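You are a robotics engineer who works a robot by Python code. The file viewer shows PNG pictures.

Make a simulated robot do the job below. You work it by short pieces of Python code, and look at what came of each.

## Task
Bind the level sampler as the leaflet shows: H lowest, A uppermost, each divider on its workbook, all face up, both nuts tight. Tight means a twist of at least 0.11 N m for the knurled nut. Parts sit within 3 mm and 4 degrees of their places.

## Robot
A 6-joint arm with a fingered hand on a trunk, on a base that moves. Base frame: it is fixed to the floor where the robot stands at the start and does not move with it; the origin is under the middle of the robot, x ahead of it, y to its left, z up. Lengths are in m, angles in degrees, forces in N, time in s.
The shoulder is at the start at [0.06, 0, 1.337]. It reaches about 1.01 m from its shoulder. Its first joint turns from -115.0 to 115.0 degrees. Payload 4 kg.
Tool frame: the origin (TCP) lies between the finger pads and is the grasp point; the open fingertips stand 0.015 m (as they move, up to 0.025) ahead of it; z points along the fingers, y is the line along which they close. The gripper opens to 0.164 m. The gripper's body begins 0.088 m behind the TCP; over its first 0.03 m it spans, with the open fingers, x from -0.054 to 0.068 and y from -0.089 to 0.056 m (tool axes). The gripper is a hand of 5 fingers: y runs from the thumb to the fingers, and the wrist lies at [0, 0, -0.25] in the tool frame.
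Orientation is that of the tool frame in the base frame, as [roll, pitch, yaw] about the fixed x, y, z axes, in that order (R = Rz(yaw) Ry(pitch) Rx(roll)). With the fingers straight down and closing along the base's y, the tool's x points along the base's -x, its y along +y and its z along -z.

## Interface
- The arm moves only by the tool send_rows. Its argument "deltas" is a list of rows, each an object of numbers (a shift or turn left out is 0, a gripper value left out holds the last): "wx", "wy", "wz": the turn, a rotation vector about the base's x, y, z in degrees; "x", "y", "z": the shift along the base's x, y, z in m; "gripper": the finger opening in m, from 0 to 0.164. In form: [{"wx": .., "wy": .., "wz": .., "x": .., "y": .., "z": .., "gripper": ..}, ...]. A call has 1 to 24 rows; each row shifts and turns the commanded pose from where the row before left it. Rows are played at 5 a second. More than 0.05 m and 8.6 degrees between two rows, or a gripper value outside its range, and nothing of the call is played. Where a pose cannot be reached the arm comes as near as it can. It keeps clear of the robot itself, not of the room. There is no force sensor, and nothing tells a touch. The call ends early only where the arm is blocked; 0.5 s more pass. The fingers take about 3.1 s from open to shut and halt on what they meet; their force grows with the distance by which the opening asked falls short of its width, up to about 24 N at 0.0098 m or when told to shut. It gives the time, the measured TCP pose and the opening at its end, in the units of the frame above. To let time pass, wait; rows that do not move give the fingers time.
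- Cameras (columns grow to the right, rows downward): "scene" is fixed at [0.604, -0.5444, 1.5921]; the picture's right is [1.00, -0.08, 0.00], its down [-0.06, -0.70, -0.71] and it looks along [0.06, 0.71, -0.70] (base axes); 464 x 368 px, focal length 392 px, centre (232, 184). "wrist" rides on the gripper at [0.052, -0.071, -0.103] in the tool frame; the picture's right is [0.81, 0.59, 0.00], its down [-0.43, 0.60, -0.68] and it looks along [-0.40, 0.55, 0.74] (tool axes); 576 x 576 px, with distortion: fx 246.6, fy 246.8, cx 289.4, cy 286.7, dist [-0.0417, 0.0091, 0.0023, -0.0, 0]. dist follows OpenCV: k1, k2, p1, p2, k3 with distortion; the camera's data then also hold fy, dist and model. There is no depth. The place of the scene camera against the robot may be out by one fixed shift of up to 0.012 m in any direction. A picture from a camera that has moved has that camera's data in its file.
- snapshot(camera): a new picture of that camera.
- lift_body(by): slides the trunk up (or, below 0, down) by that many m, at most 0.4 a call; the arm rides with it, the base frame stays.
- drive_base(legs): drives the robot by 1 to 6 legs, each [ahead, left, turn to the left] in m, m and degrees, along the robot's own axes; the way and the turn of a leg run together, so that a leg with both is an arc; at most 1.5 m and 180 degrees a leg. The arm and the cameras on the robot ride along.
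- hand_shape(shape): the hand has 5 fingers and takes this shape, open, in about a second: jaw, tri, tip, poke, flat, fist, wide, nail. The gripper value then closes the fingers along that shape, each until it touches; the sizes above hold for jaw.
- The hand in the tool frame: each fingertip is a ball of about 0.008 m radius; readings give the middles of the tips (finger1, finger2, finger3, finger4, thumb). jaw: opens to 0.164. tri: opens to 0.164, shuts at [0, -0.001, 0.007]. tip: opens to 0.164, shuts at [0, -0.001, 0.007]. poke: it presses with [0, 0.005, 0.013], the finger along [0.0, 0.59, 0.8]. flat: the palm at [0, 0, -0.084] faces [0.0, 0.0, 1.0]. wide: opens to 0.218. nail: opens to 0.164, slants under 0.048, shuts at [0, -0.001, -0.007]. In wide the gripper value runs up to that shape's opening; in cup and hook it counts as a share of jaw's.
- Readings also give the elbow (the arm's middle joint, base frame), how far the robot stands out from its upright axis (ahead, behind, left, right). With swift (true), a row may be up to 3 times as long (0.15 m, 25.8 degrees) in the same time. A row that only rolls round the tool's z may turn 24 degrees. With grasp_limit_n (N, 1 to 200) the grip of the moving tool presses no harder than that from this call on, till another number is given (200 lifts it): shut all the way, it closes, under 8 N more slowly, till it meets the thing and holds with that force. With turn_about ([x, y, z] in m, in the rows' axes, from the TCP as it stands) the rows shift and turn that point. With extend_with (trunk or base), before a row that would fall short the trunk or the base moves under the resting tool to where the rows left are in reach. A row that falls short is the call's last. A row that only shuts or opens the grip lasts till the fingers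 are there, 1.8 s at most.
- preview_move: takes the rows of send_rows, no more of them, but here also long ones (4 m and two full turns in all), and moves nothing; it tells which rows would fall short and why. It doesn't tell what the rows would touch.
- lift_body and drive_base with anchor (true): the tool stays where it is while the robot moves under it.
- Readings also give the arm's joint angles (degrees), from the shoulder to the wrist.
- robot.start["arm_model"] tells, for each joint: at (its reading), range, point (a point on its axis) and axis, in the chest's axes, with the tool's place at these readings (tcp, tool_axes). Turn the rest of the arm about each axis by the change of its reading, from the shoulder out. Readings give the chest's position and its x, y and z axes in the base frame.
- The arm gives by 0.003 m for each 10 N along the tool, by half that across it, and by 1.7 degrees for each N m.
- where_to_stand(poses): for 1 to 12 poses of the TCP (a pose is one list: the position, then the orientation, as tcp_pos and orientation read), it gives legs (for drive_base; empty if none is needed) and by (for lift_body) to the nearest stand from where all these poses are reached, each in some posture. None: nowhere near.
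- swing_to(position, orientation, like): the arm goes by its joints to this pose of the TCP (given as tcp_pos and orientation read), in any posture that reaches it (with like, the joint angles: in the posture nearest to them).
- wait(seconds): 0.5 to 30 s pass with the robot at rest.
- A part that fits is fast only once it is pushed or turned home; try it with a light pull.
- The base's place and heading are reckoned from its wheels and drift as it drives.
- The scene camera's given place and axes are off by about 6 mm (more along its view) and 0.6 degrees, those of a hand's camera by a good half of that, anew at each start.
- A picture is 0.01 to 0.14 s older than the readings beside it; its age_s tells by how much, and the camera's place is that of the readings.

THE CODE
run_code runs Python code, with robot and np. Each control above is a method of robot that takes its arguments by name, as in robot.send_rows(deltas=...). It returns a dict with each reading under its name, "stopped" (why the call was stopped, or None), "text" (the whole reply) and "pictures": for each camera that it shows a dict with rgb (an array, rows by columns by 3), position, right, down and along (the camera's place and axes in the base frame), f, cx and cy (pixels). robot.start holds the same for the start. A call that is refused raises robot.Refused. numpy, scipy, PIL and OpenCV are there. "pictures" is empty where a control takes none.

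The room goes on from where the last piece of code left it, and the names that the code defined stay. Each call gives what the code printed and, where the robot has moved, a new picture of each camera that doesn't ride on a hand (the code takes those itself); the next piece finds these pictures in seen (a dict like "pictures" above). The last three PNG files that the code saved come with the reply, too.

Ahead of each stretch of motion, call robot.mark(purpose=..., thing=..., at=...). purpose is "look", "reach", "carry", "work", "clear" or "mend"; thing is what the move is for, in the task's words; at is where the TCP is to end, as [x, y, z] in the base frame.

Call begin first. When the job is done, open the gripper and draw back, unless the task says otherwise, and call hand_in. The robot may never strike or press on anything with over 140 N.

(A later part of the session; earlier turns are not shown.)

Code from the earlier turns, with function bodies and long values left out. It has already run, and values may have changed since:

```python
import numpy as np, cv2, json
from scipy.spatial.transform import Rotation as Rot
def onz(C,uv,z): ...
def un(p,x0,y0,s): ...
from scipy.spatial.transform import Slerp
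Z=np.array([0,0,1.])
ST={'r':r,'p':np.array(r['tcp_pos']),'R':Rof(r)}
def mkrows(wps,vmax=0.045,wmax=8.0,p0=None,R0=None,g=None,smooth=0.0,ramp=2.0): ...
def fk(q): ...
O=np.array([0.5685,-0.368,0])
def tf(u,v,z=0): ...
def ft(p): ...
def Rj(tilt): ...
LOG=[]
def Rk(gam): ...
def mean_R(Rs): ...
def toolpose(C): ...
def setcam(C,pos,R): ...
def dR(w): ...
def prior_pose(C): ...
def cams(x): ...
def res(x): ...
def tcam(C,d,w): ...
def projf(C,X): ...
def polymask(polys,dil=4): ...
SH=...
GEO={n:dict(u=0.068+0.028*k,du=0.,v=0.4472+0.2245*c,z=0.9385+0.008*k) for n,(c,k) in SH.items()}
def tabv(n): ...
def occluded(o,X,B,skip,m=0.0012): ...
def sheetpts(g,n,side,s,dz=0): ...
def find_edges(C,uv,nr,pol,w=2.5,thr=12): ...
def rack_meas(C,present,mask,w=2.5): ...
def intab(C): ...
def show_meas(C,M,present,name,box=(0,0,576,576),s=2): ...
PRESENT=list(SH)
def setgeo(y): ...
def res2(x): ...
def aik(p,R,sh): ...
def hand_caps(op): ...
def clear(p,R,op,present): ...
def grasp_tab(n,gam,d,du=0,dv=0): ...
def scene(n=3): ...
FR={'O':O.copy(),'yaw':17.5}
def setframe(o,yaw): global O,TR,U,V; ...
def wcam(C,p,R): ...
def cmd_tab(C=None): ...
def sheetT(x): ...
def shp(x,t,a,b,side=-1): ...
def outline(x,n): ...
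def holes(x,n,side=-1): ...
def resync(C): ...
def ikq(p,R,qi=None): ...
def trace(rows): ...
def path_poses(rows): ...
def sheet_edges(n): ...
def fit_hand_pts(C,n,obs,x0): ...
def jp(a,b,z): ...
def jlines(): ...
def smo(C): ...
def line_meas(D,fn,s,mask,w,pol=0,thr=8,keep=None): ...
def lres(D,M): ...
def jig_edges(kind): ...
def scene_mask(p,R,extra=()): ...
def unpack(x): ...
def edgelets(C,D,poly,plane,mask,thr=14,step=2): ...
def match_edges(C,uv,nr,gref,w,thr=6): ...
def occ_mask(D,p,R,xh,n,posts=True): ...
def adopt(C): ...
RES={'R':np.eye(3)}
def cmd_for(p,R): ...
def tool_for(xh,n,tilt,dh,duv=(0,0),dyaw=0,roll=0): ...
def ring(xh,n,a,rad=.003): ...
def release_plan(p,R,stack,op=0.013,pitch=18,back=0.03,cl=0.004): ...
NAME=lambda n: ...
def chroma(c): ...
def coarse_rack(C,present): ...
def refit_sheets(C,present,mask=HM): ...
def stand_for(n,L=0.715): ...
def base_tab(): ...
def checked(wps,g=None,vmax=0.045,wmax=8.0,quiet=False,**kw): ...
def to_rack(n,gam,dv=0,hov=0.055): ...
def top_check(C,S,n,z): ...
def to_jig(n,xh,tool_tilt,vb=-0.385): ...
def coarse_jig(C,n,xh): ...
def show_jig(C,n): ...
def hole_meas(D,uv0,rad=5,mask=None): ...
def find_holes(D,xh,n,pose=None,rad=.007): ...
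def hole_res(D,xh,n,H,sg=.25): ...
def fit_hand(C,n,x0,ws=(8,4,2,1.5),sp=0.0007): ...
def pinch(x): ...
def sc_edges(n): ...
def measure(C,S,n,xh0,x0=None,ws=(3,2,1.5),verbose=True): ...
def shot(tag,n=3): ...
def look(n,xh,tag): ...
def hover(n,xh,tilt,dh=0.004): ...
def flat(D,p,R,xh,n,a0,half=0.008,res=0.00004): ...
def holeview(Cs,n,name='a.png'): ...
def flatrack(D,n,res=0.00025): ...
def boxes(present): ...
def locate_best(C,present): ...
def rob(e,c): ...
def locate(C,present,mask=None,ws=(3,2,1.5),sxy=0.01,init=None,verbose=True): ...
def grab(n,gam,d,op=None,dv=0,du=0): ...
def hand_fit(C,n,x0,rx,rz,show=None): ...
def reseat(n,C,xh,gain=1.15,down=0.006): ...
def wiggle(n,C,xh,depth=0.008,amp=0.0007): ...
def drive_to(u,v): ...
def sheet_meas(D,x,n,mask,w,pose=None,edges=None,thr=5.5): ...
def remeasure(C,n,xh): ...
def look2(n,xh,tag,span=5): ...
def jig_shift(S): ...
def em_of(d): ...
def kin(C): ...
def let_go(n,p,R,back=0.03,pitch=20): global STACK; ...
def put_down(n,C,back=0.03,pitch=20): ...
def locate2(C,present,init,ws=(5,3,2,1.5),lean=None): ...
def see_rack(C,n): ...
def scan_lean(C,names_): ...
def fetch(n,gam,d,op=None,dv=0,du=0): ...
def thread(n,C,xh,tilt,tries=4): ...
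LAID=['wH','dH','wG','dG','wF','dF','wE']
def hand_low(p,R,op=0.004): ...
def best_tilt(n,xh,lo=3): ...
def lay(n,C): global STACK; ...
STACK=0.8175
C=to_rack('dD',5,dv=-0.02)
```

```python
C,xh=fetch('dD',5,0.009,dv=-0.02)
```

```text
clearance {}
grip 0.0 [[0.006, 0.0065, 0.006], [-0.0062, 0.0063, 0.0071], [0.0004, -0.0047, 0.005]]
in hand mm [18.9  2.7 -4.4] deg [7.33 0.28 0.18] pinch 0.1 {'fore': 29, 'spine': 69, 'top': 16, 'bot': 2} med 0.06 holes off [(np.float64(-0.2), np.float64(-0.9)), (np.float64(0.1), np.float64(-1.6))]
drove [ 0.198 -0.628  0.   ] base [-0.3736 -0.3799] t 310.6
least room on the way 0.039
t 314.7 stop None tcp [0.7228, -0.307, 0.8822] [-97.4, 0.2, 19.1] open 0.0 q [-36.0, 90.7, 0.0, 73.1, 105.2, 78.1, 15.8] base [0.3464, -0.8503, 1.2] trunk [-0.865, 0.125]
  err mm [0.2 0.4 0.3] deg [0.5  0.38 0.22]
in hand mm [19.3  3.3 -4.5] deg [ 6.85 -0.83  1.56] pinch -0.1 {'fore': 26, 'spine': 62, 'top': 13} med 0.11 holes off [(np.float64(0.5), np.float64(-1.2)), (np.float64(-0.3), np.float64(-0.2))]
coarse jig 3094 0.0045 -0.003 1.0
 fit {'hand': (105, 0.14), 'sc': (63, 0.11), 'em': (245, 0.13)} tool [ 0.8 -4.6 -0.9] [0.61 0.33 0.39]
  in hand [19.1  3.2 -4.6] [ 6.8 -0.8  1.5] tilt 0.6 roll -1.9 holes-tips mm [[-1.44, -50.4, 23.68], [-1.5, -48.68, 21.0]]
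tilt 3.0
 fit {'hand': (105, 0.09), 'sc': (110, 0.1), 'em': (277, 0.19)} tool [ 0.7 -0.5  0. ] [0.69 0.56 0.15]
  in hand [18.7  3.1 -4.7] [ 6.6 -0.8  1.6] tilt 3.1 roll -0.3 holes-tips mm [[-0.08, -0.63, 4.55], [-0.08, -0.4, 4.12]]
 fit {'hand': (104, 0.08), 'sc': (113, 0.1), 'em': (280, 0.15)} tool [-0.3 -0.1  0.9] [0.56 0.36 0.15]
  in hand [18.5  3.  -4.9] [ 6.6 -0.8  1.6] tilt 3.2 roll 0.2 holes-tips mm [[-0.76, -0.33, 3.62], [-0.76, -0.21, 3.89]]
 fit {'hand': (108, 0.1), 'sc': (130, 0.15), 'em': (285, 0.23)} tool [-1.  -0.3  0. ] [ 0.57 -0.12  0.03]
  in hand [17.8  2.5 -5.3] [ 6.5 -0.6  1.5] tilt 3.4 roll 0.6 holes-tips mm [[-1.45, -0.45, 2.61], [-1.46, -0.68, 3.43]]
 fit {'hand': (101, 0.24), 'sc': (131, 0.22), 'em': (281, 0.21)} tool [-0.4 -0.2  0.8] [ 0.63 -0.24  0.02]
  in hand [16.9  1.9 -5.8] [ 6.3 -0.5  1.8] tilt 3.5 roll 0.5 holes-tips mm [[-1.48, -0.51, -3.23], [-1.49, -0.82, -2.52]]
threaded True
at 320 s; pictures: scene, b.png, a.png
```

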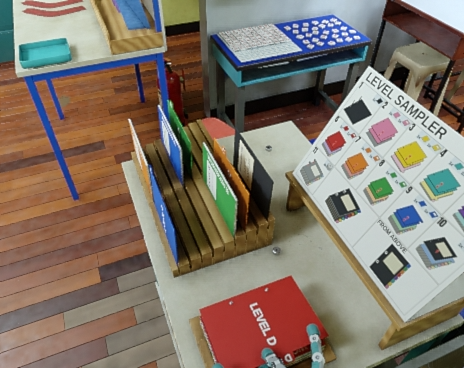

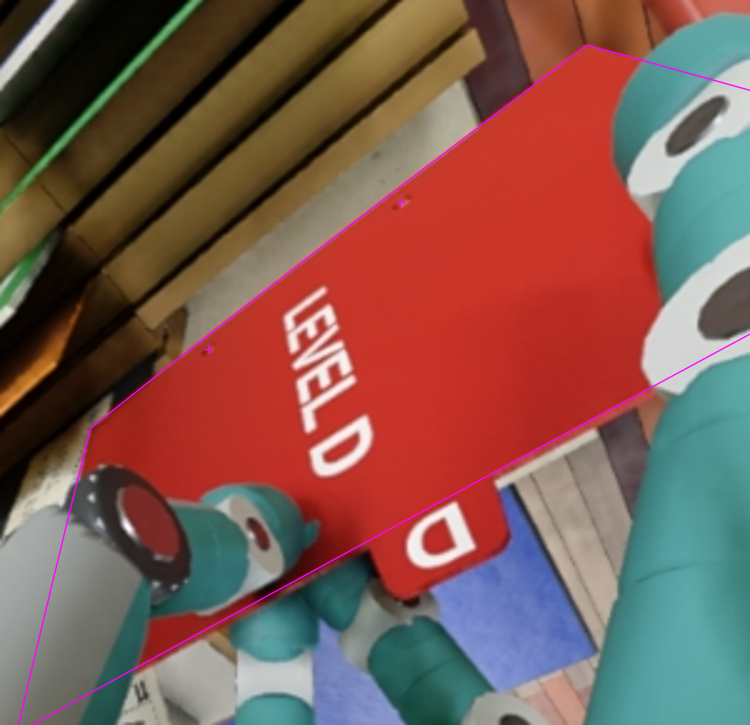

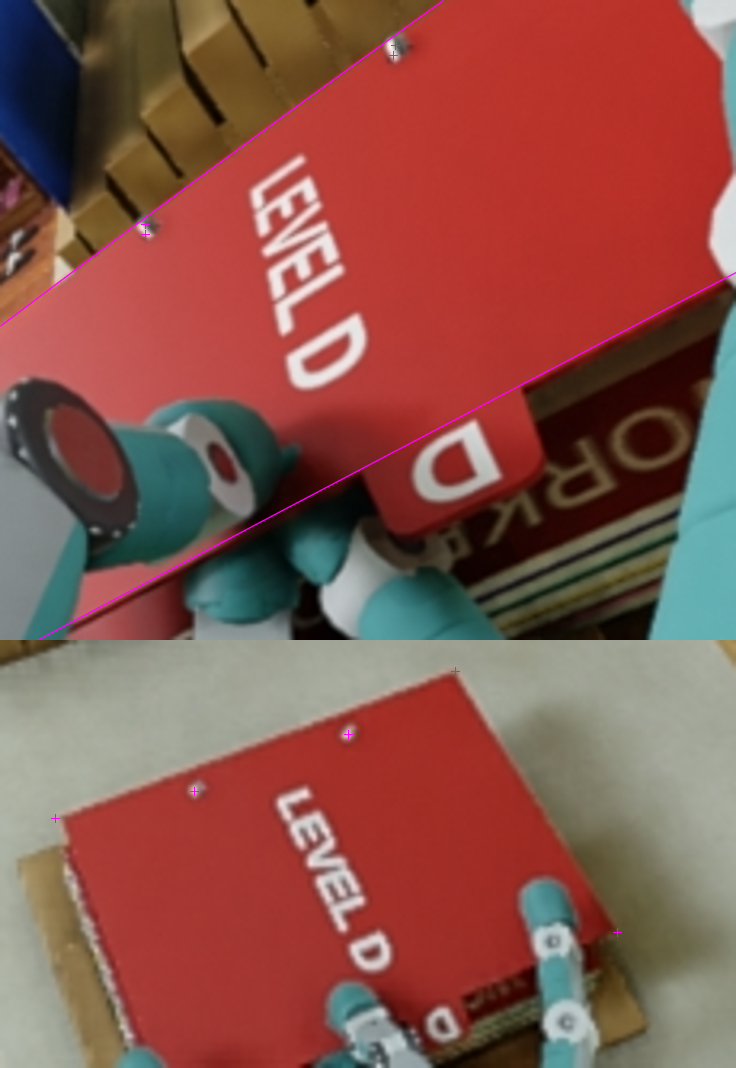

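```python
def sc_edges(n):
    E=[(nm,a,b,tg,out,-1) for nm,a,b,tg,out,sd in sheet_edges(n)]
    return [e for e in E if e[0] not in('fore','bot')]
xh=remeasure(C,'dD',LOG[-3]['xs'])
C=lay('dD',C)
C=to_rack('wC',8);see_rack(C,'wC');print(clear(*grasp_tab('wC',8,0.009),0.012,PRESENT))
```

```text
in hand mm [18.6  3.2 -4.8] deg [ 6.65 -0.84  1.95] pinch 0.2 {'fore': 21, 'spine': 69, 'top': 13} med 0.06 holes off [(np.float64(-0.6), np.float64(2.3)), (np.float64(-0.0), np.float64(2.4))]
 fit {'hand': (102, 0.08), 'sc': (106, 0.09), 'em': (280, 0.19)} tool [ 0.5  0.3 -1. ] [0.63 0.15 0.05]
  in hand [18.3  2.9 -5.1] [ 6.6 -0.8  1.9] tilt 3.2 roll -0.1 holes-tips mm [[-0.45, 0.1, -4.23], [-0.45, 0.25, -4.36]]
 fit {'hand': (103, 0.07), 'sc': (105, 0.09), 'em': (264, 0.16)} tool [ 0.8  0.3 -0. ] [0.61 0.11 0.01]
  in hand [18.1  3.5 -5. ] [ 7.5 -0.8  2.5] tilt 2.3 roll -0.6 holes-tips mm [[0.49, 0.48, -9.86], [0.49, 0.56, -10.69]]
top dD corner z [0.8249 0.8247 0.8258 0.826 ] expected 0.8258 holes off mm [[1.1, 1.5], [1.1, 1.3]] med 0.15
drove [-0.15   0.467  0.   ] base [-0.3755  0.1015] t 332.5
scores [141, 134, 111, 110] 134 mm [ 8.9  5.  -0.1] deg [-0.14  0.06 -0.38] (112, 20, 0.1) rescan {} lean {'wC': -0.3}
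wC base [-0.3703  0.1093 -0.0001] yaw 18.46 ok True
{'th-wC': 2.7, 'f2-wC': 2.4, 'f3-wC': 2.4}
at 332 s; pictures: scene, c.png, a.png
```

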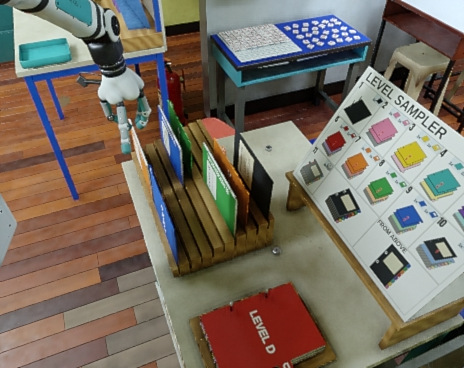

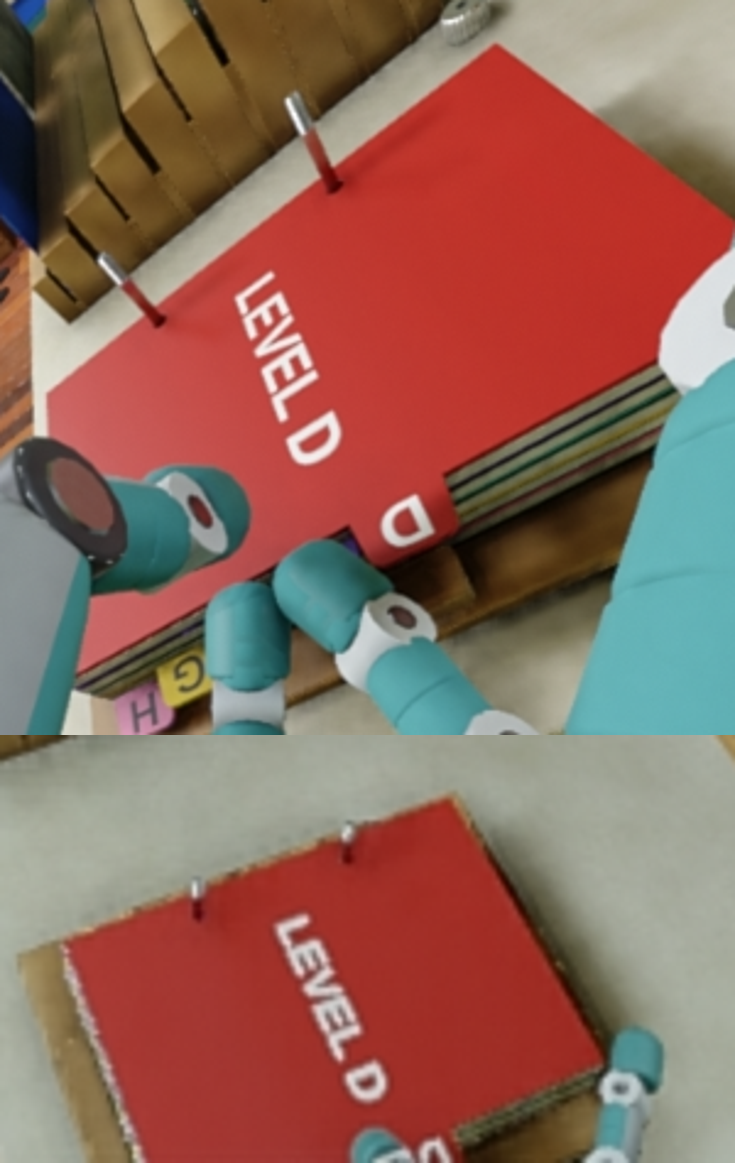

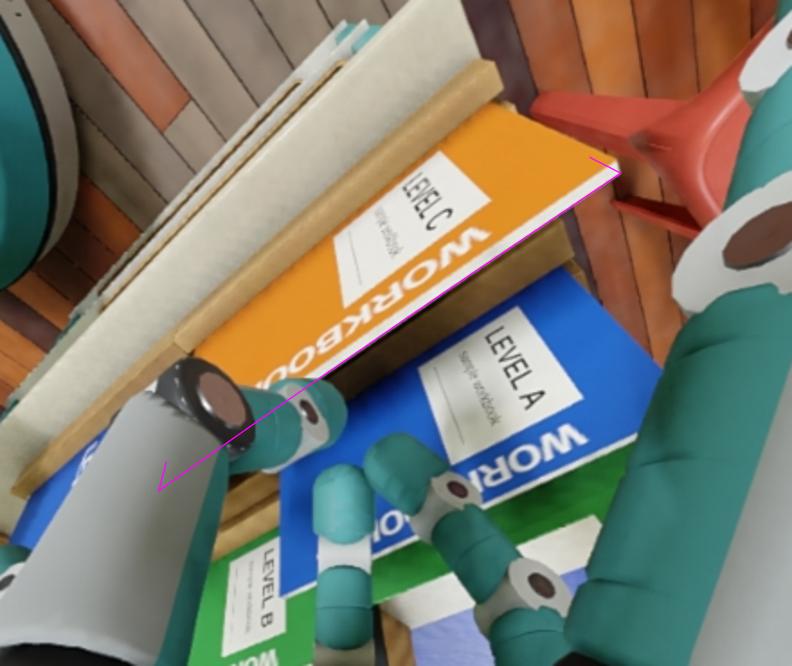

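```python
def to_jig(n,xh,tool_tilt,vb=-0.385):
    drive_to(-0.375,vb);C=shot('stand '+n);resync(C)
    setframe(np.r_[O[:2],-0.0041],FR['yaw']);RES['R']=np.eye(3)
    zp=0.896 if n[0]!='d' else 0.884
    tgt=(tf(0.177-xh[0],0.015,zp),Rj(tool_tilt))
    for up in(0,0.02,0.04):
        mid=((ST['p']+tgt[0])/2+Z*up,Slerp([0,1],Rot.from_matrix([ST['R'],tgt[1]]))(0.5).as_matrix());rows,pe,Re=mkrows([mid,tgt],wmax=7.5);dm=9;s=np.linspace(0,1,15)[:,None]
        for p,R in path_poses(rows):
            L=outline(xh,n);L=p+np.concatenate([L[i]+(L[i+1]-L[i])*s for i in range(4)])@R.T
            dm=min(dm,np.hypot(np.maximum(0,0.186-L[:,1]),np.maximum(0,L[:,2]-0.859)).min(),(L[:,2]-STACK).min(),0.33-L[:,1].max())
        if dm>0.033: break
    print('least room on the way',round(dm,3),up);assert dm>0.025
    checked([mid,tgt],wmax=7.5,quiet=True)
    C=shot('pre '+n);S=scene();C['S']=S
    xh=hand_fit(C,n,xh,rx=np.arange(-15,14,1.),rz=np.arange(-12,12.1,1.5))
    x0=coarse_jig(C,n,xh);p,R,xh=measure(C,S,n,xh,x0);show_jig(C,n);adopt(C);return C,xh
def fetch(n,gam,d,op=None,dv=0,du=0):
    C,xh=grab(n,gam,d,op=op,dv=dv,du=du)
    assert -0.018<xh[2]<0.001 and abs(xh[4])<0.1 and abs(xh[0]+dv)<0.008,'odd grip'
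    C,xh=to_jig(n,xh,7.5 if n[0]=='w' else 9,vb=-0.39 if n[0]=='w' else -0.37)
    assert abs(C['off'][:,1].mean()+42)<20
    tl=best_tilt(n,xh);print('tilt',tl)
    C,xh=hover(n,xh,tl);C,xh=thread(n,C,xh,tl,tries=2);show_jig(C,n);return C,xh
C,xh=fetch('wC',8,0.009)
```

```text
clearance {}
grip 0.0031 [[0.0057, 0.0068, 0.0077], [-0.0061, 0.0077, 0.0056], [0.0, -0.0076, 0.0052]]
in hand mm [-1.   1.  -2.7] deg [ 6.56  1.08 -0.59] pinch -0.2 {'fore': 27, 'spine': 68, 'top': 14, 'l0': 20, 'l1': 20, 'l2': 20, 'l3': 20} med 0.08 holes off [(np.float64(1.1), np.float64(-0.7)), (np.float64(0.5), np.float64(-1.1))]
drove [ 0.146 -0.477  0.   ] base [-0.3752 -0.3923] t 341.2
least room on the way 0.034 0
in hand mm [-0.4 -0.9 -2.7] deg [-5.66 -1.48 -1.45] pinch 0.3 {'fore': 26, 'spine': 56, 'top': 15, 'l0': 20, 'l1': 20, 'l2': 20, 'l3': 20} med 0.11 holes off [(np.float64(1.7), np.float64(-0.1)), (np.float64(0.1), np.float64(-0.6))]
coarse jig 4303 -0.003 0.003 0.5
 fit {'hand': (177, 0.17), 'sc': (177, 0.11), 'em': (354, 0.14)} tool [-5.   1.2 -0.1] [1.13 0.15 0.06]
  in hand [-0.5 -0.7 -2.4] [-5.6 -1.4 -1.5] tilt 12.0 roll 1.1 holes-tips mm [[-7.74, -42.45, 9.11], [-7.79, -39.9, 10.6]]
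tilt 7.0
 fit {'hand': (175, 0.21), 'sc': (177, 0.19), 'em': (263, 0.17)} tool [ 1.4 -0.7 -0.7] [ 0.65 -0.    0.13]
  in hand [-0.2 -1.  -2.7] [-5.6 -1.8 -0.8] tilt 7.5 roll -0.6 holes-tips mm [[0.46, -1.37, 3.85], [0.46, -0.76, 3.07]]
 fit {'hand': (176, 0.23), 'sc': (177, 0.16), 'em': (256, 0.15)} tool [-0.1  0.8  0.1] [ 0.76  0.   -0.07]
  in hand [-0.2 -0.9 -2.7] [-5.6 -1.8 -0.7] tilt 7.3 roll -0.0 holes-tips mm [[0.01, 0.83, 4.45], [0.01, 0.77, 4.39]]
 fit {'hand': (176, 0.23), 'sc': (178, 0.15), 'em': (261, 0.16)} tool [-0.4 -0.3  0.2] [ 0.82  0.02 -0.05]
  in hand [-0.2 -0.9 -2.8] [-5.6 -1.8 -0.7] tilt 7.3 roll -0.1 holes-tips mm [[-0.21, -0.02, 4.09], [-0.21, -0.13, 4.01]]
 fit {'hand': (177, 0.21), 'sc': (177, 0.18), 'em': (272, 0.12)} tool [ 0.6 -0.  -0.1] [0.74 0.   0.03]
  in hand [-0.4 -1.  -2.7] [-5.6 -1.8 -0.4] tilt 7.4 roll -0.3 holes-tips mm [[0.31, 0.13, -3.05], [0.3, 0.03, -3.5]]
threaded True
at 350 s; pictures: scene, b.png, a.png
```

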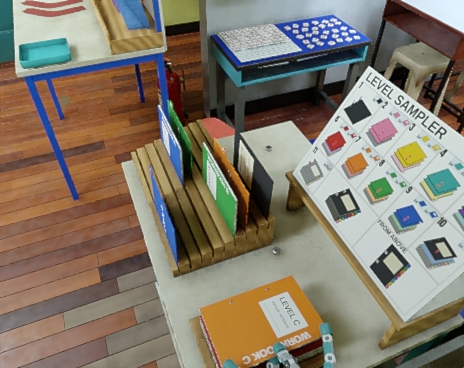

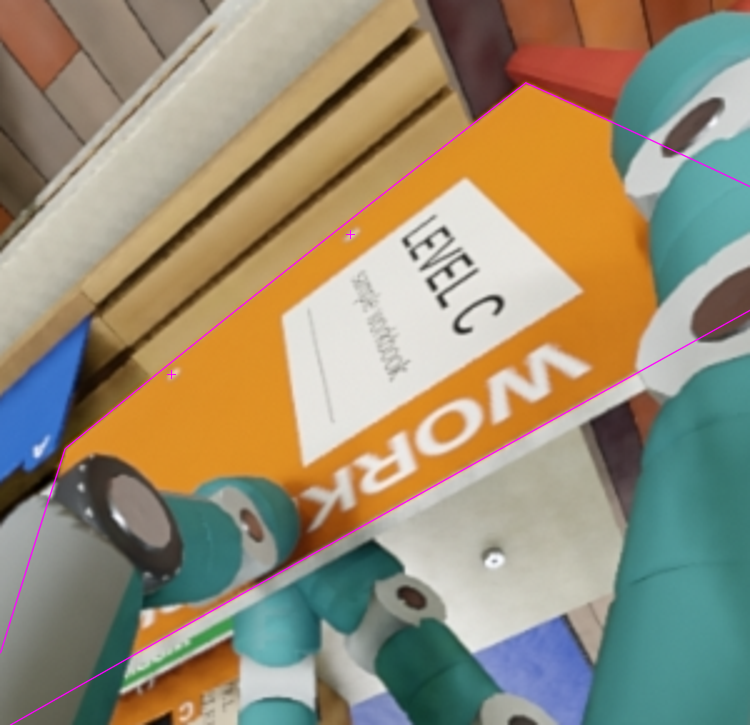

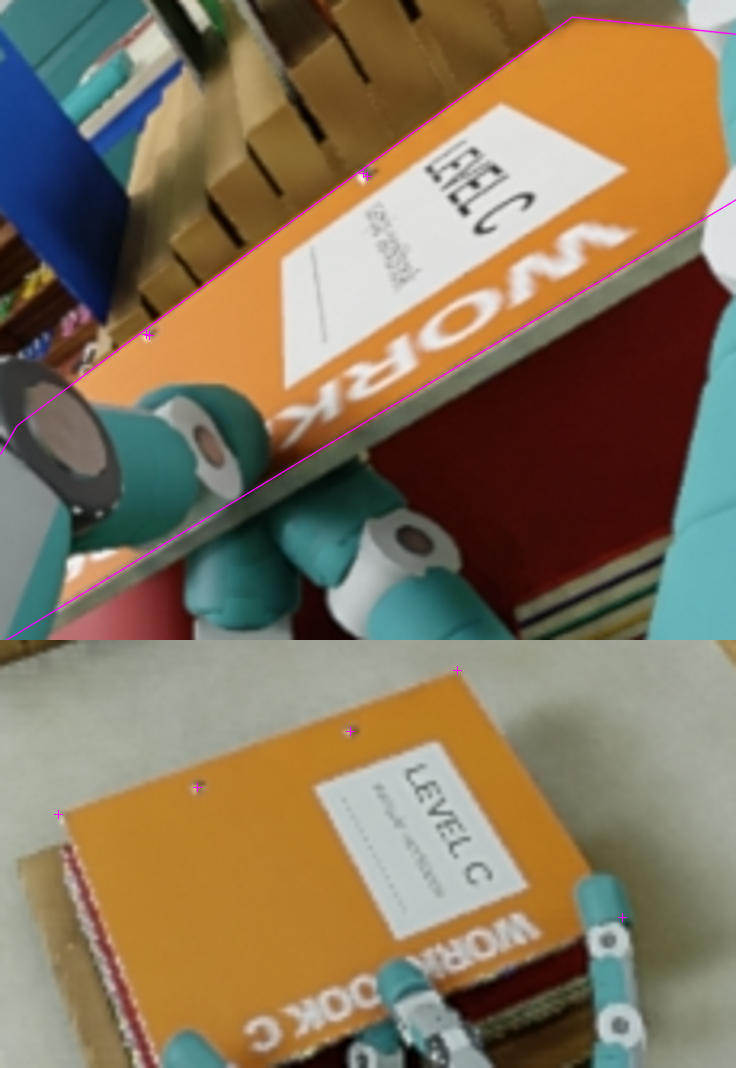

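```python
import inspect
names=[k for k,v in globals().items() if callable(v) and getattr(v,'__module__',None) in (None,'__main__','builtins') and hasattr(v,'__code__')]
C=lay('wC',C);print(STACK,LAID)
```

```text
fit {'hand': (171, 0.2), 'sc': (177, 0.12), 'em': (269, 0.14)} tool [-0.4  0.2 -0.3] [ 0.9   0.1  -0.02]
  in hand [-0.4 -1.  -2.6] [-5.9 -1.7  0.1] tilt 7.4 roll -1.0 holes-tips mm [[-0.09, 0.45, -7.95], [-0.1, 0.12, -9.28]]
top wC corner z [0.8303 0.8308 0.8314 0.831 ] expected 0.8295 holes off mm [[-0.5, -0.0], [-0.5, -0.2]] med 0.27
0.8298717902989905 ['wH', 'dH', 'wG', 'dG', 'wF', 'dF', 'wE', 'dE', 'wD', 'dD', 'wC']
at 355 s; pictures: scene, c.png
```

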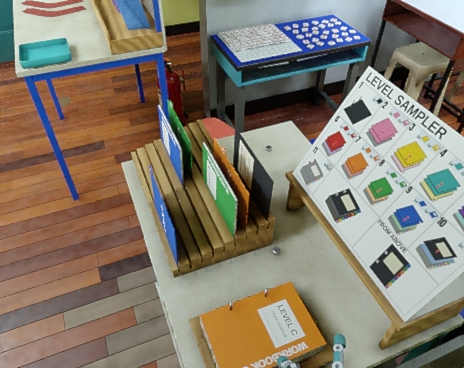

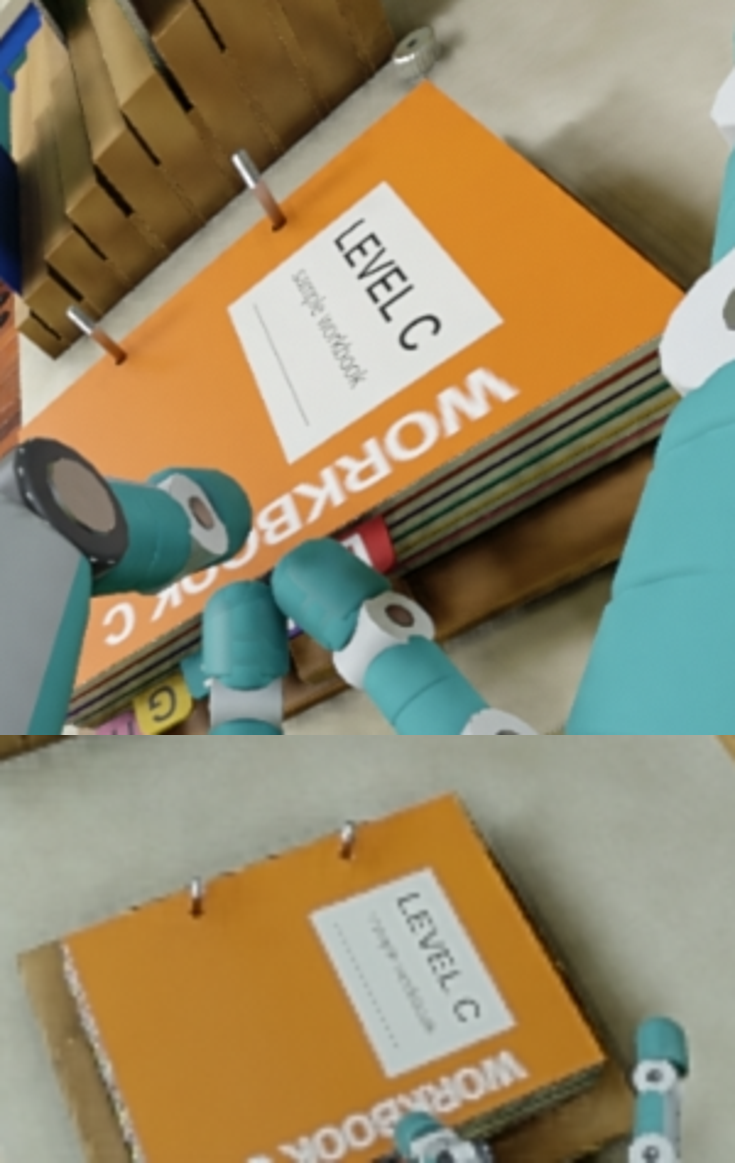

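```python
n='dC';gam=4
print({g:clear(*grasp_tab(n,g,0.008,0,0),0.012,PRESENT) for g in (0,3,6,9)})
C=to_rack(n,gam);see_rack(C,n);print({g:clear(*grasp_tab(n,g,0.008,0,0),0.012,PRESENT) for g in (0,3,6,9)})
```

```text
{0: {'th-wB': 2.9, 'th-dC': 3.8, 'f2-dC': 3.5, 'f3-dC': 3.5}, 3: {'th-wB': 2.0, 'th-dC': 3.8, 'f2-dC': 3.5, 'f3-dC': 3.5}, 6: {'th-wB': 1.0, 'th-dC': 3.7, 'f2-dC': 3.5, 'f3-dC': 3.5}, 9: {'th-wB': 0.0, 'th-dC': 3.6, 'f2-dC': 3.4, 'f3-dC': 3.4}}
drove [-0.118  0.393  0.   ] base [-0.3737  0.0208] t 361.9
scores [142, 142, 142, 142] 141 mm [ 3.2  3.5 -1.1] deg [-0.14  0.04 -0.48] (130, 31, 0.15) rescan {} lean {'wB': 2.9, 'dC': 2.8, 'cv': 3.5}
dC base [-0.3741  0.0293 -0.0011] yaw 18.84 ok True
{0: {'th-wB': 2.3, 'th-dC': 3.8, 'f2-dC': 3.5, 'f3-dC': 3.5}, 3: {'th-wB': 1.4, 'th-dC': 3.8, 'f2-dC': 3.5, 'f3-dC': 3.5}, 6: {'th-wB': 0.5, 'th-dC': 3.7, 'f2-dC': 3.5, 'f3-dC': 3.5}, 9: {'th-wB': -0.5, 'th-dC': 3.6, 'f2-dC': 3.4, 'f3-dC': 3.4}}
at 362 s; pictures: scene, a.png
```

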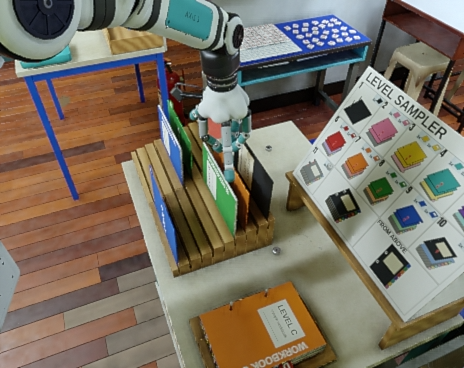

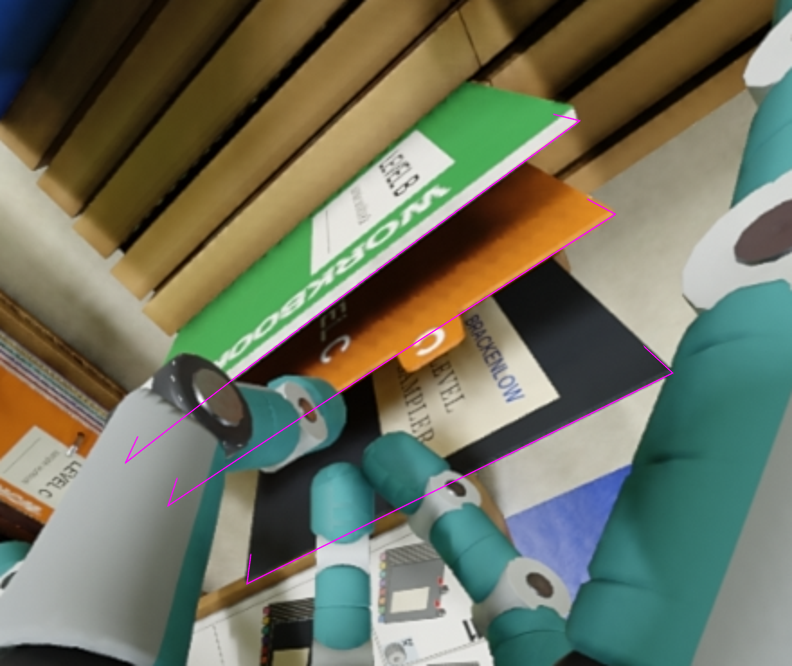

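```python
C,xh=fetch(n,3,0.008,du=0.001)
```

```text
clearance {'th-wB': 1.9}
grip 0.0001 [[0.0063, 0.0059, 0.0079], [-0.0061, 0.0056, 0.0065], [-0.0002, -0.0082, 0.0055]]
in hand mm [-0.5  0.8 -2.1] deg [ 4.78  0.93 -0.47] pinch -0.5 {'fore': 21, 'spine': 65, 'top': 13} med 0.05 holes off [(np.float64(0.3), np.float64(-1.1)), (np.float64(0.2), np.float64(-1.1))]
drove [ 0.119 -0.381  0.   ] base [-0.3758 -0.3729] t 370.1
least room on the way 0.028 0.04
in hand mm [-0.4 -0.1 -2.7] deg [ 1.46 -0.57 -1.24] pinch -0.5 {'fore': 17, 'spine': 59, 'top': 15} med 0.09 holes off [(np.float64(0.5), np.float64(-0.8)), (np.float64(-0.1), np.float64(-0.5))]
coarse jig 4180 0.0 -0.003 0.0
 fit {'hand': (94, 0.1), 'sc': (54, 0.09), 'em': (354, 0.11)} tool [ 2.3 -5.7  0.2] [0.9  0.53 0.3 ]
  in hand [-0.3 -0.2 -3. ] [ 1.4 -0.6 -1.3] tilt 6.7 roll 0.6 holes-tips mm [[0.18, -47.37, 9.86], [0.16, -45.68, 10.75]]
tilt 4.0
 fit {'hand': (93, 0.12), 'sc': (97, 0.06), 'em': (263, 0.12)} tool [-0.4 -0.7 -0.3] [0.75 0.21 0.2 ]
  in hand [-0.8 -0.2 -3. ] [ 1.4 -0.5 -1.3] tilt 4.2 roll 0.4 holes-tips mm [[-1.0, -0.72, 3.38], [-1.0, -0.58, 3.89]]
 fit {'hand': (91, 0.11), 'sc': (97, 0.07), 'em': (266, 0.15)} tool [-0.6  0.3  0.1] [0.91 0.43 0.11]
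  in hand [-0.7 -0.2 -2.9] [ 1.4 -0.5 -1.3] tilt 4.0 roll -0.2 holes-tips mm [[-0.93, 0.29, 3.67], [-0.93, 0.38, 3.36]]
 fit {'hand': (91, 0.13), 'sc': (97, 0.09), 'em': (264, 0.13)} tool [ 0.2 -0.   0.4] [0.84 0.61 0.05]
  in hand [-0.8 -0.1 -2.9] [ 1.4 -0.5 -1.3] tilt 4.1 roll -0.1 holes-tips mm [[-0.1, 0.02, 3.02], [-0.1, 0.05, 2.82]]
 fit {'hand': (89, 0.07), 'sc': (97, 0.07), 'em': (267, 0.09)} tool [-0.1  0.1  0.1] [1.06 0.63 0.02]
  in hand [-0.9 -0.4 -3.1] [ 1.3 -0.5 -1.3] tilt 4.0 roll -0.2 holes-tips mm [[-0.42, 0.03, -3.23], [-0.42, 0.18, -3.45]]
threaded True
at 379 s; pictures: scene, b.png, a.png
```

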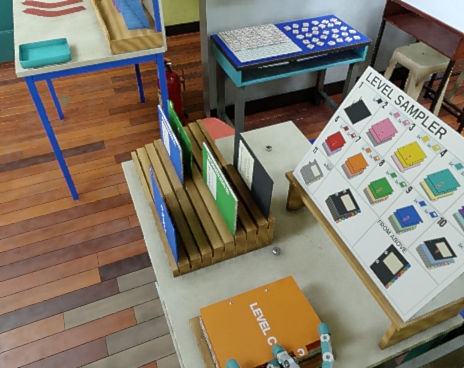

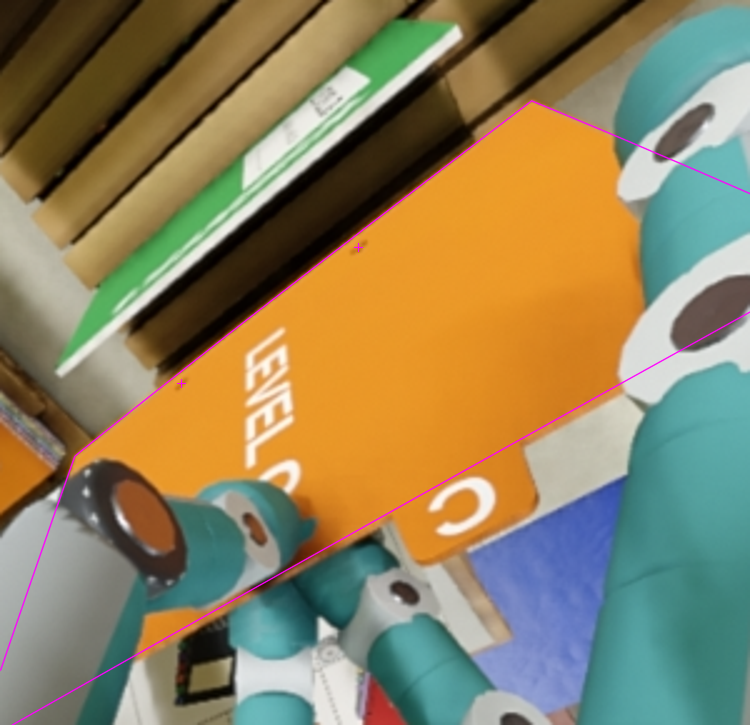

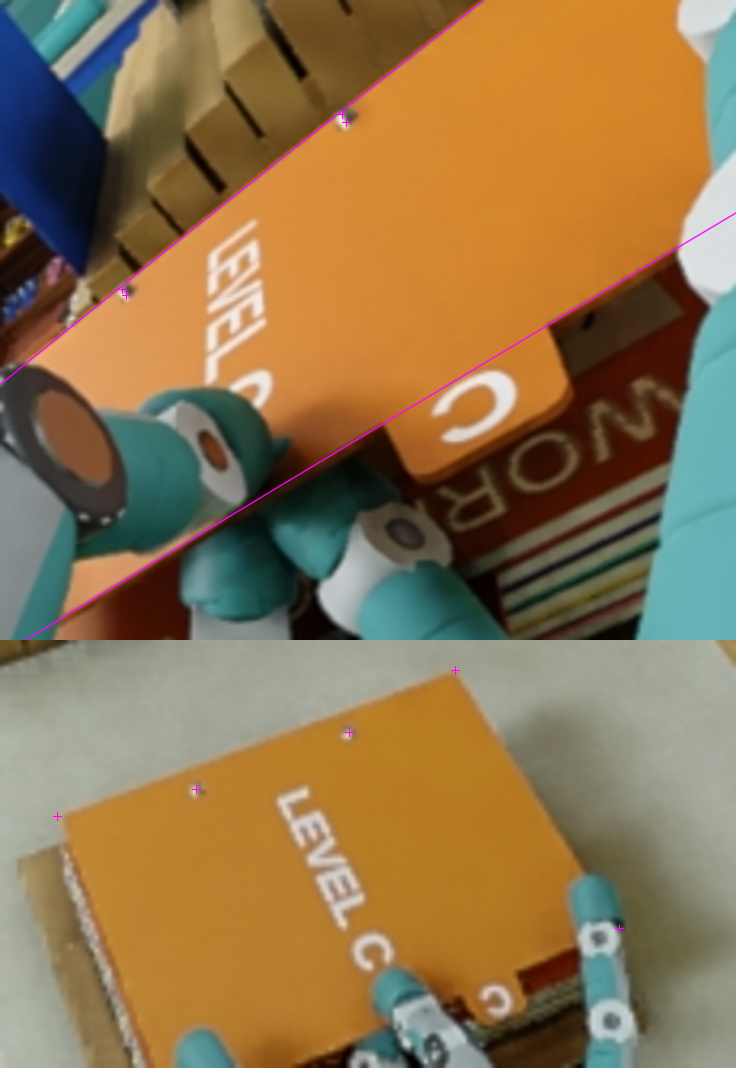

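```python
C=lay('dC',C);print(STACK)
n='wB';gam=9
C=to_rack(n,gam);see_rack(C,n);print({g:clear(*grasp_tab(n,g,0.009,0,0),0.012,PRESENT) for g in (6,9)})
```

```text
top dC corner z [0.8333 0.8331 0.8331 0.8334] expected 0.8319 holes off mm [[-0.6, 0.4], [-0.6, 0.2]] med 0.07
0.8322560308285639
drove [-0.111  0.351  0.   ] base [-0.3747 -0.0146] t 389.5
scores [111, 111, 110, 110] 111 mm [ 6.4 -1.8 -1.2] deg [-0.03  0.07 -0.83] (89, 18, 0.11) rescan {} lean {'wB': 2.5}
wB base [-0.3749 -0.008  -0.0012] yaw 19.02 ok True
{6: {'th-wB': 2.7, 'f2-wB': 2.4, 'f3-wB': 2.4}, 9: {'th-wB': 2.6, 'f2-wB': 2.4, 'f3-wB': 2.4}}
at 390 s; pictures: scene, c.png, a.png
```

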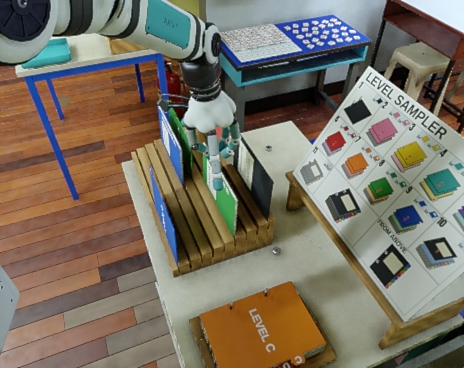

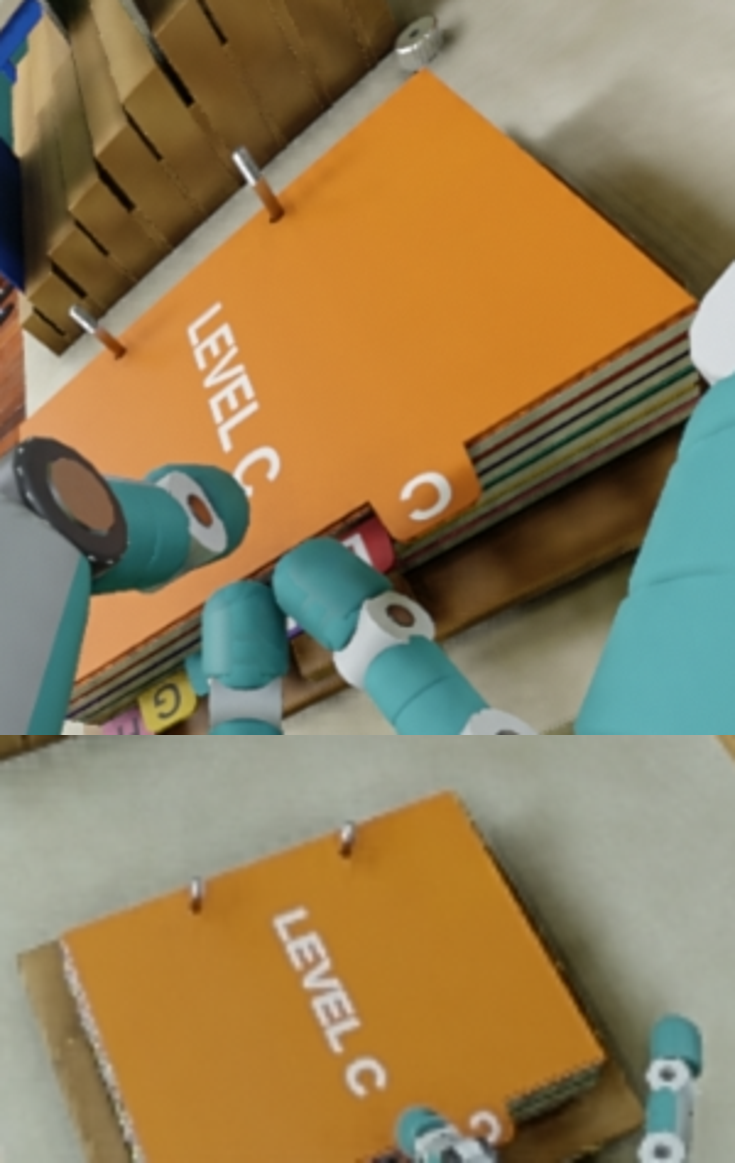

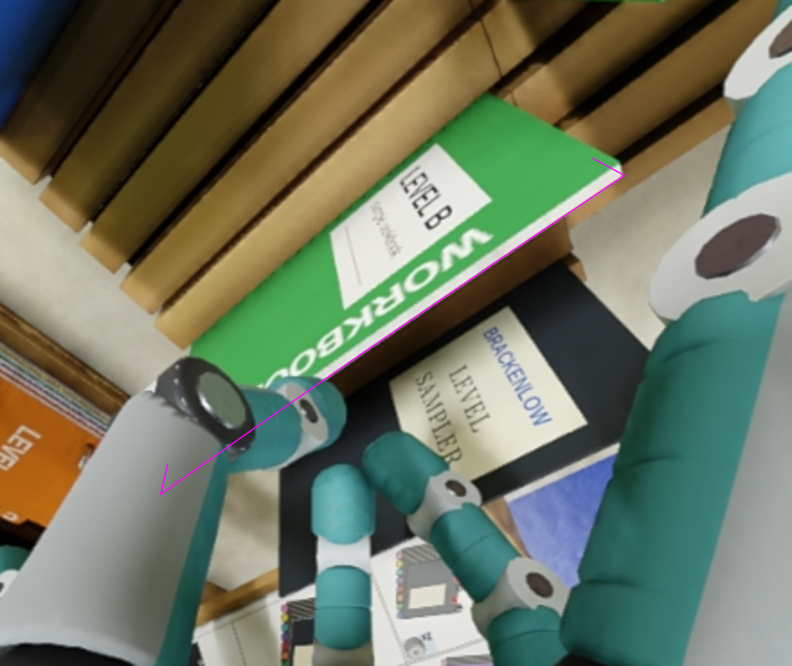

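```python
C,xh=fetch(n,9,0.009)
```

```text
clearance {}
grip 0.0 [[0.0054, 0.007, 0.0084], [-0.006, 0.0066, 0.0074], [0.0003, -0.0071, 0.0063]]
in hand mm [-0.8  1.8 -2.9] deg [ 8.91  0.24 -0.52] pinch 0.0 {'fore': 30, 'spine': 69, 'top': 15, 'bot': 3, 'l0': 20, 'l1': 20, 'l2': 20, 'l3': 20} med 0.08 holes off [(np.float64(0.8), np.float64(-0.6)), (np.float64(0.6), np.float64(-1.1))]
drove [ 0.116 -0.364  0.   ] base [-0.3747 -0.393 ] t 398.0
least room on the way 0.048 0
in hand mm [-1.1  1.3 -2.8] deg [ 4.06 -0.23  0.07] pinch 0.2 {'fore': 25, 'spine': 62, 'top': 15, 'l0': 20, 'l1': 20, 'l2': 20, 'l3': 20} med 0.08 holes off [(np.float64(1.1), np.float64(-0.8)), (np.float64(-0.4), np.float64(0.0))]
coarse jig 3691 0.0015 -0.0 0.0
 fit {'hand': (182, 0.17), 'sc': (177, 0.21), 'em': (297, 0.14)} tool [ 1.1 -2.2 -0.4] [1.45 0.22 0.12]
  in hand [-1.1  1.2 -3.1] [ 4.  -0.3  0.1] tilt 2.0 roll -0.3 holes-tips mm [[-0.06, -42.87, 31.38], [-0.07, -42.07, 30.95]]
tilt 4.0
 fit {'hand': (185, 0.19), 'sc': (176, 0.11), 'em': (270, 0.16)} tool [ 0.  -0.6 -0.3] [1.31 0.32 0.04]
  in hand [-0.9  1.5 -2.8] [ 3.8 -0.4 -0.6] tilt 4.3 roll 0.5 holes-tips mm [[-0.04, -0.34, 3.18], [-0.05, -0.14, 3.95]]
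 fit {'hand': (185, 0.19), 'sc': (176, 0.13), 'em': (264, 0.13)} tool [0.2 0.5 0.8] [ 1.4   0.31 -0.  ]
  in hand [-0.9  1.5 -2.8] [ 3.8 -0.4 -0.6] tilt 4.3 roll 0.6 holes-tips mm [[0.19, 0.42, -2.44], [0.19, 0.62, -1.61]]
threaded True
at 406 s; pictures: scene, b.png, a.png
```

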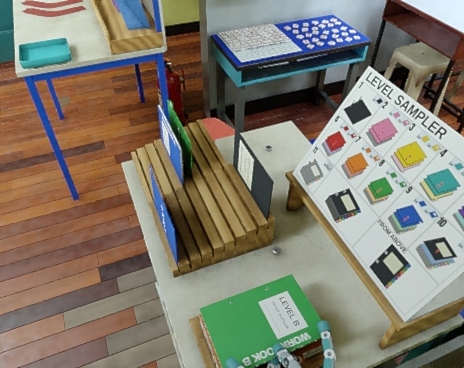

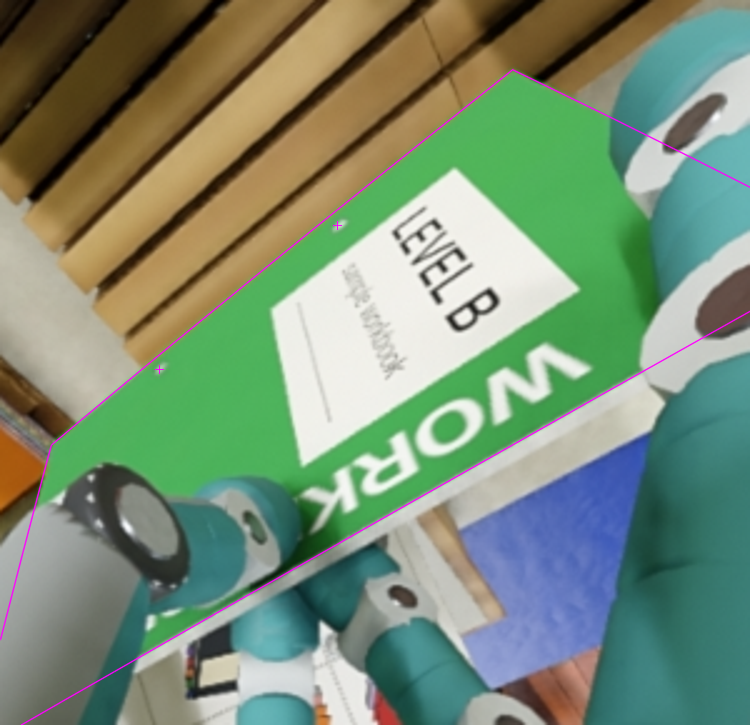

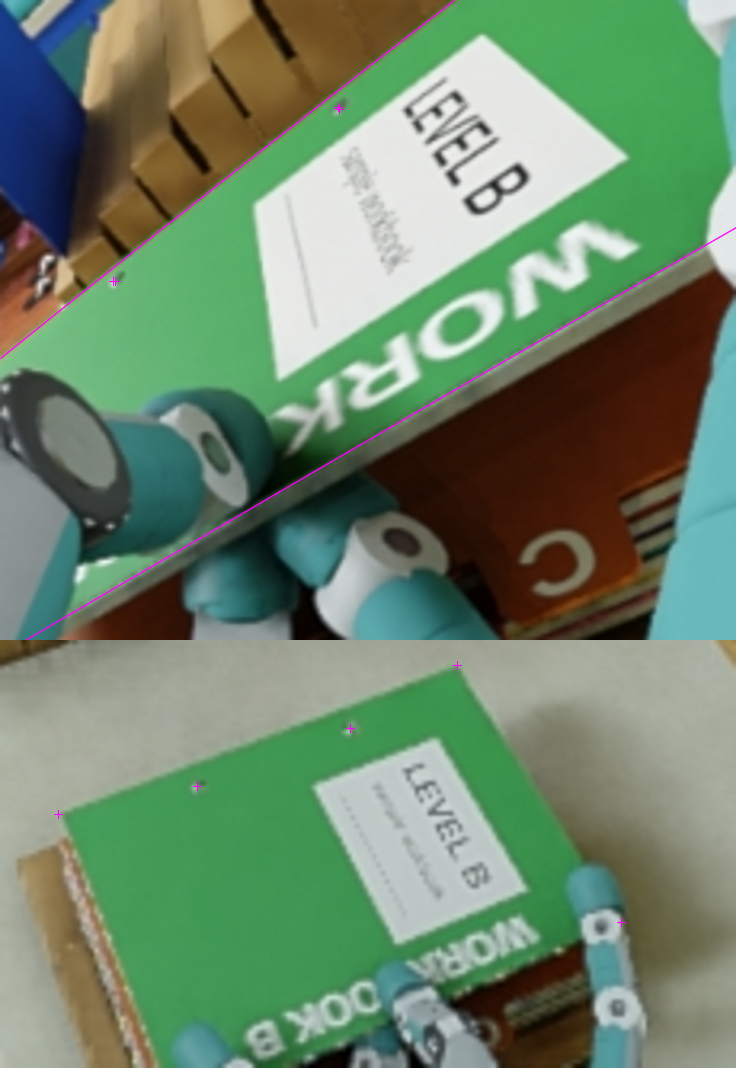

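```python
C=lay('wB',C);print(STACK)
n='dB';gam=3
print({g:clear(*grasp_tab(n,g,0.008,0,0),0.012,PRESENT) for g in (0,3,6)})
C=to_rack(n,gam);see_rack(C,n);print({g:clear(*grasp_tab(n,g,0.008,0,0),0.012,PRESENT) for g in (0,3,6)})
```

```text
top wB corner z [0.8369 0.8371 0.8378 0.8376] expected 0.8363 holes off mm [[0.6, -0.1], [0.6, -0.2]] med 0.18
0.8365382206162133
{0: {'th-wA': -3.7, 'th-dB': 3.8, 'f2-dB': 3.5, 'f3-dB': 3.5}, 3: {'th-wA': -4.4, 'th-dB': 3.8, 'f2-dB': 3.5, 'f3-dB': 3.5}, 6: {'th-wA': -5.0, 'th-dB': 3.7, 'f2-dB': 3.5, 'f3-dB': 3.5}}
drove [-0.175  0.542  0.   ] base [-0.3754  0.1772] t 417.0
scores [112, 109, 105, 105] 111 mm [2.5 0.8 0.2] deg [ 0.01 -0.   -0.64] (82, 18, 0.06) rescan {'dB': 4.9} lean {'wA': 5.0, 'dB': 0.9}
dB base [-0.3784  0.1841  0.0002] yaw 19.51 ok True
{0: {'th-wA': -0.9, 'th-dB': 3.8, 'f2-dB': 3.5, 'f3-dB': 3.5}, 3: {'th-wA': -1.6, 'th-dB': 3.8, 'f2-dB': 3.5, 'f3-dB': 3.5}, 6: {'th-wA': -2.4, 'th-dB': 3.7, 'f2-dB': 3.5, 'f3-dB': 3.5}}
at 417 s; pictures: scene, c.png, a.png
```

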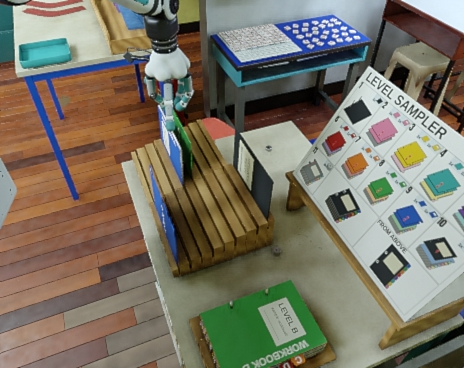

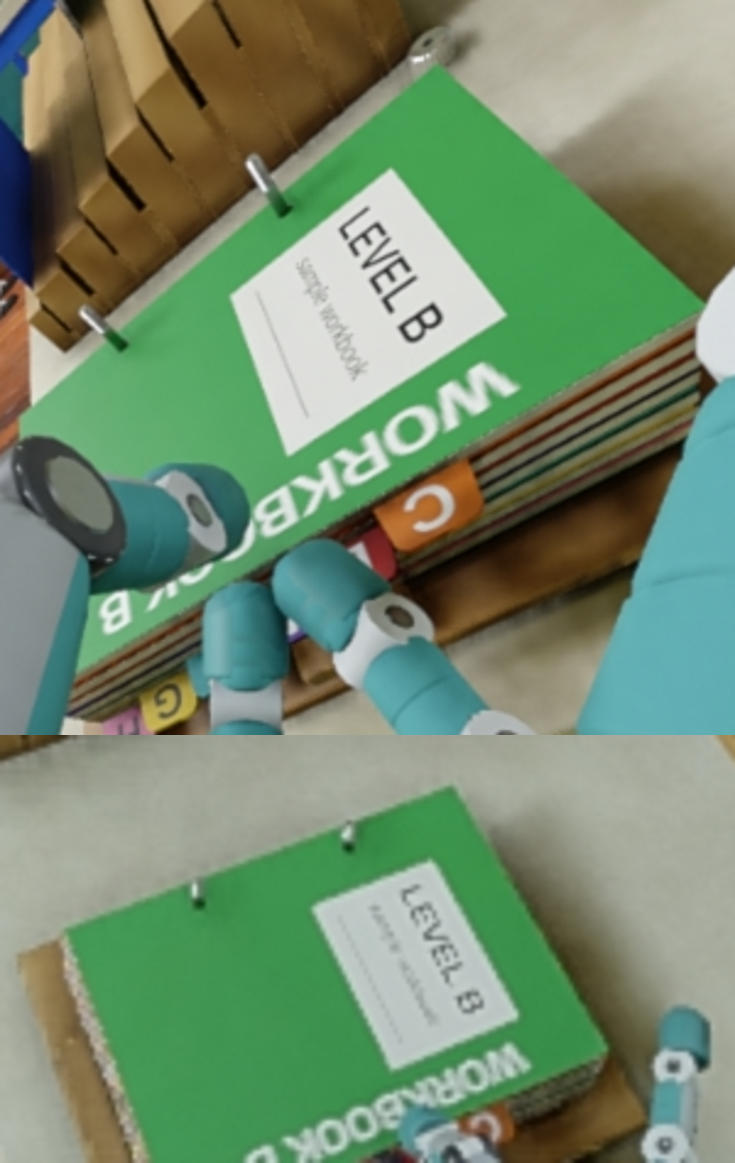

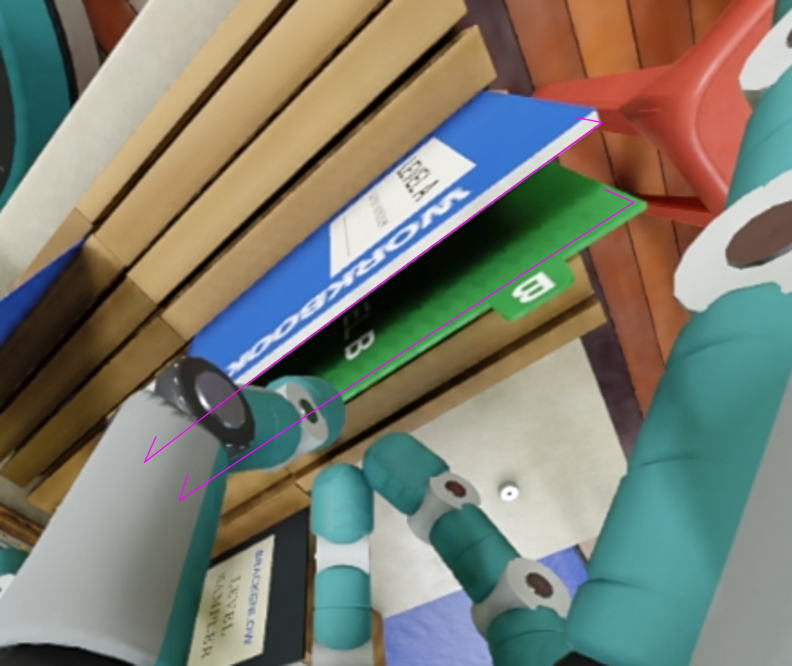

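```python
GEO[n]['u']=0.0686+0.028*SH[n][1]+0.0042
see_rack(C,n);print({g:clear(*grasp_tab(n,g,0.008,0,0),0.012,PRESENT) for g in (0,3,6)})
```

```text
scores [106, 106, 106, 106] 106 mm [-0.3 -3.  -0.1] deg [-0.03 -0.01  0.01] (93, 9, 0.05) rescan {} lean {'wA': 4.6, 'dB': 4.5}
dB base [-0.3786  0.1811  0.0001] yaw 19.51 ok True
{0: {'th-wA': 2.3, 'th-dB': 3.8, 'f2-dB': 3.5, 'f3-dB': 3.5}, 3: {'th-wA': 1.4, 'th-dB': 3.8, 'f2-dB': 3.5, 'f3-dB': 3.5}, 6: {'th-wA': 0.5, 'th-dB': 3.7, 'f2-dB': 3.5, 'f3-dB': 3.5}}
at 417 s; pictures: a.png
```

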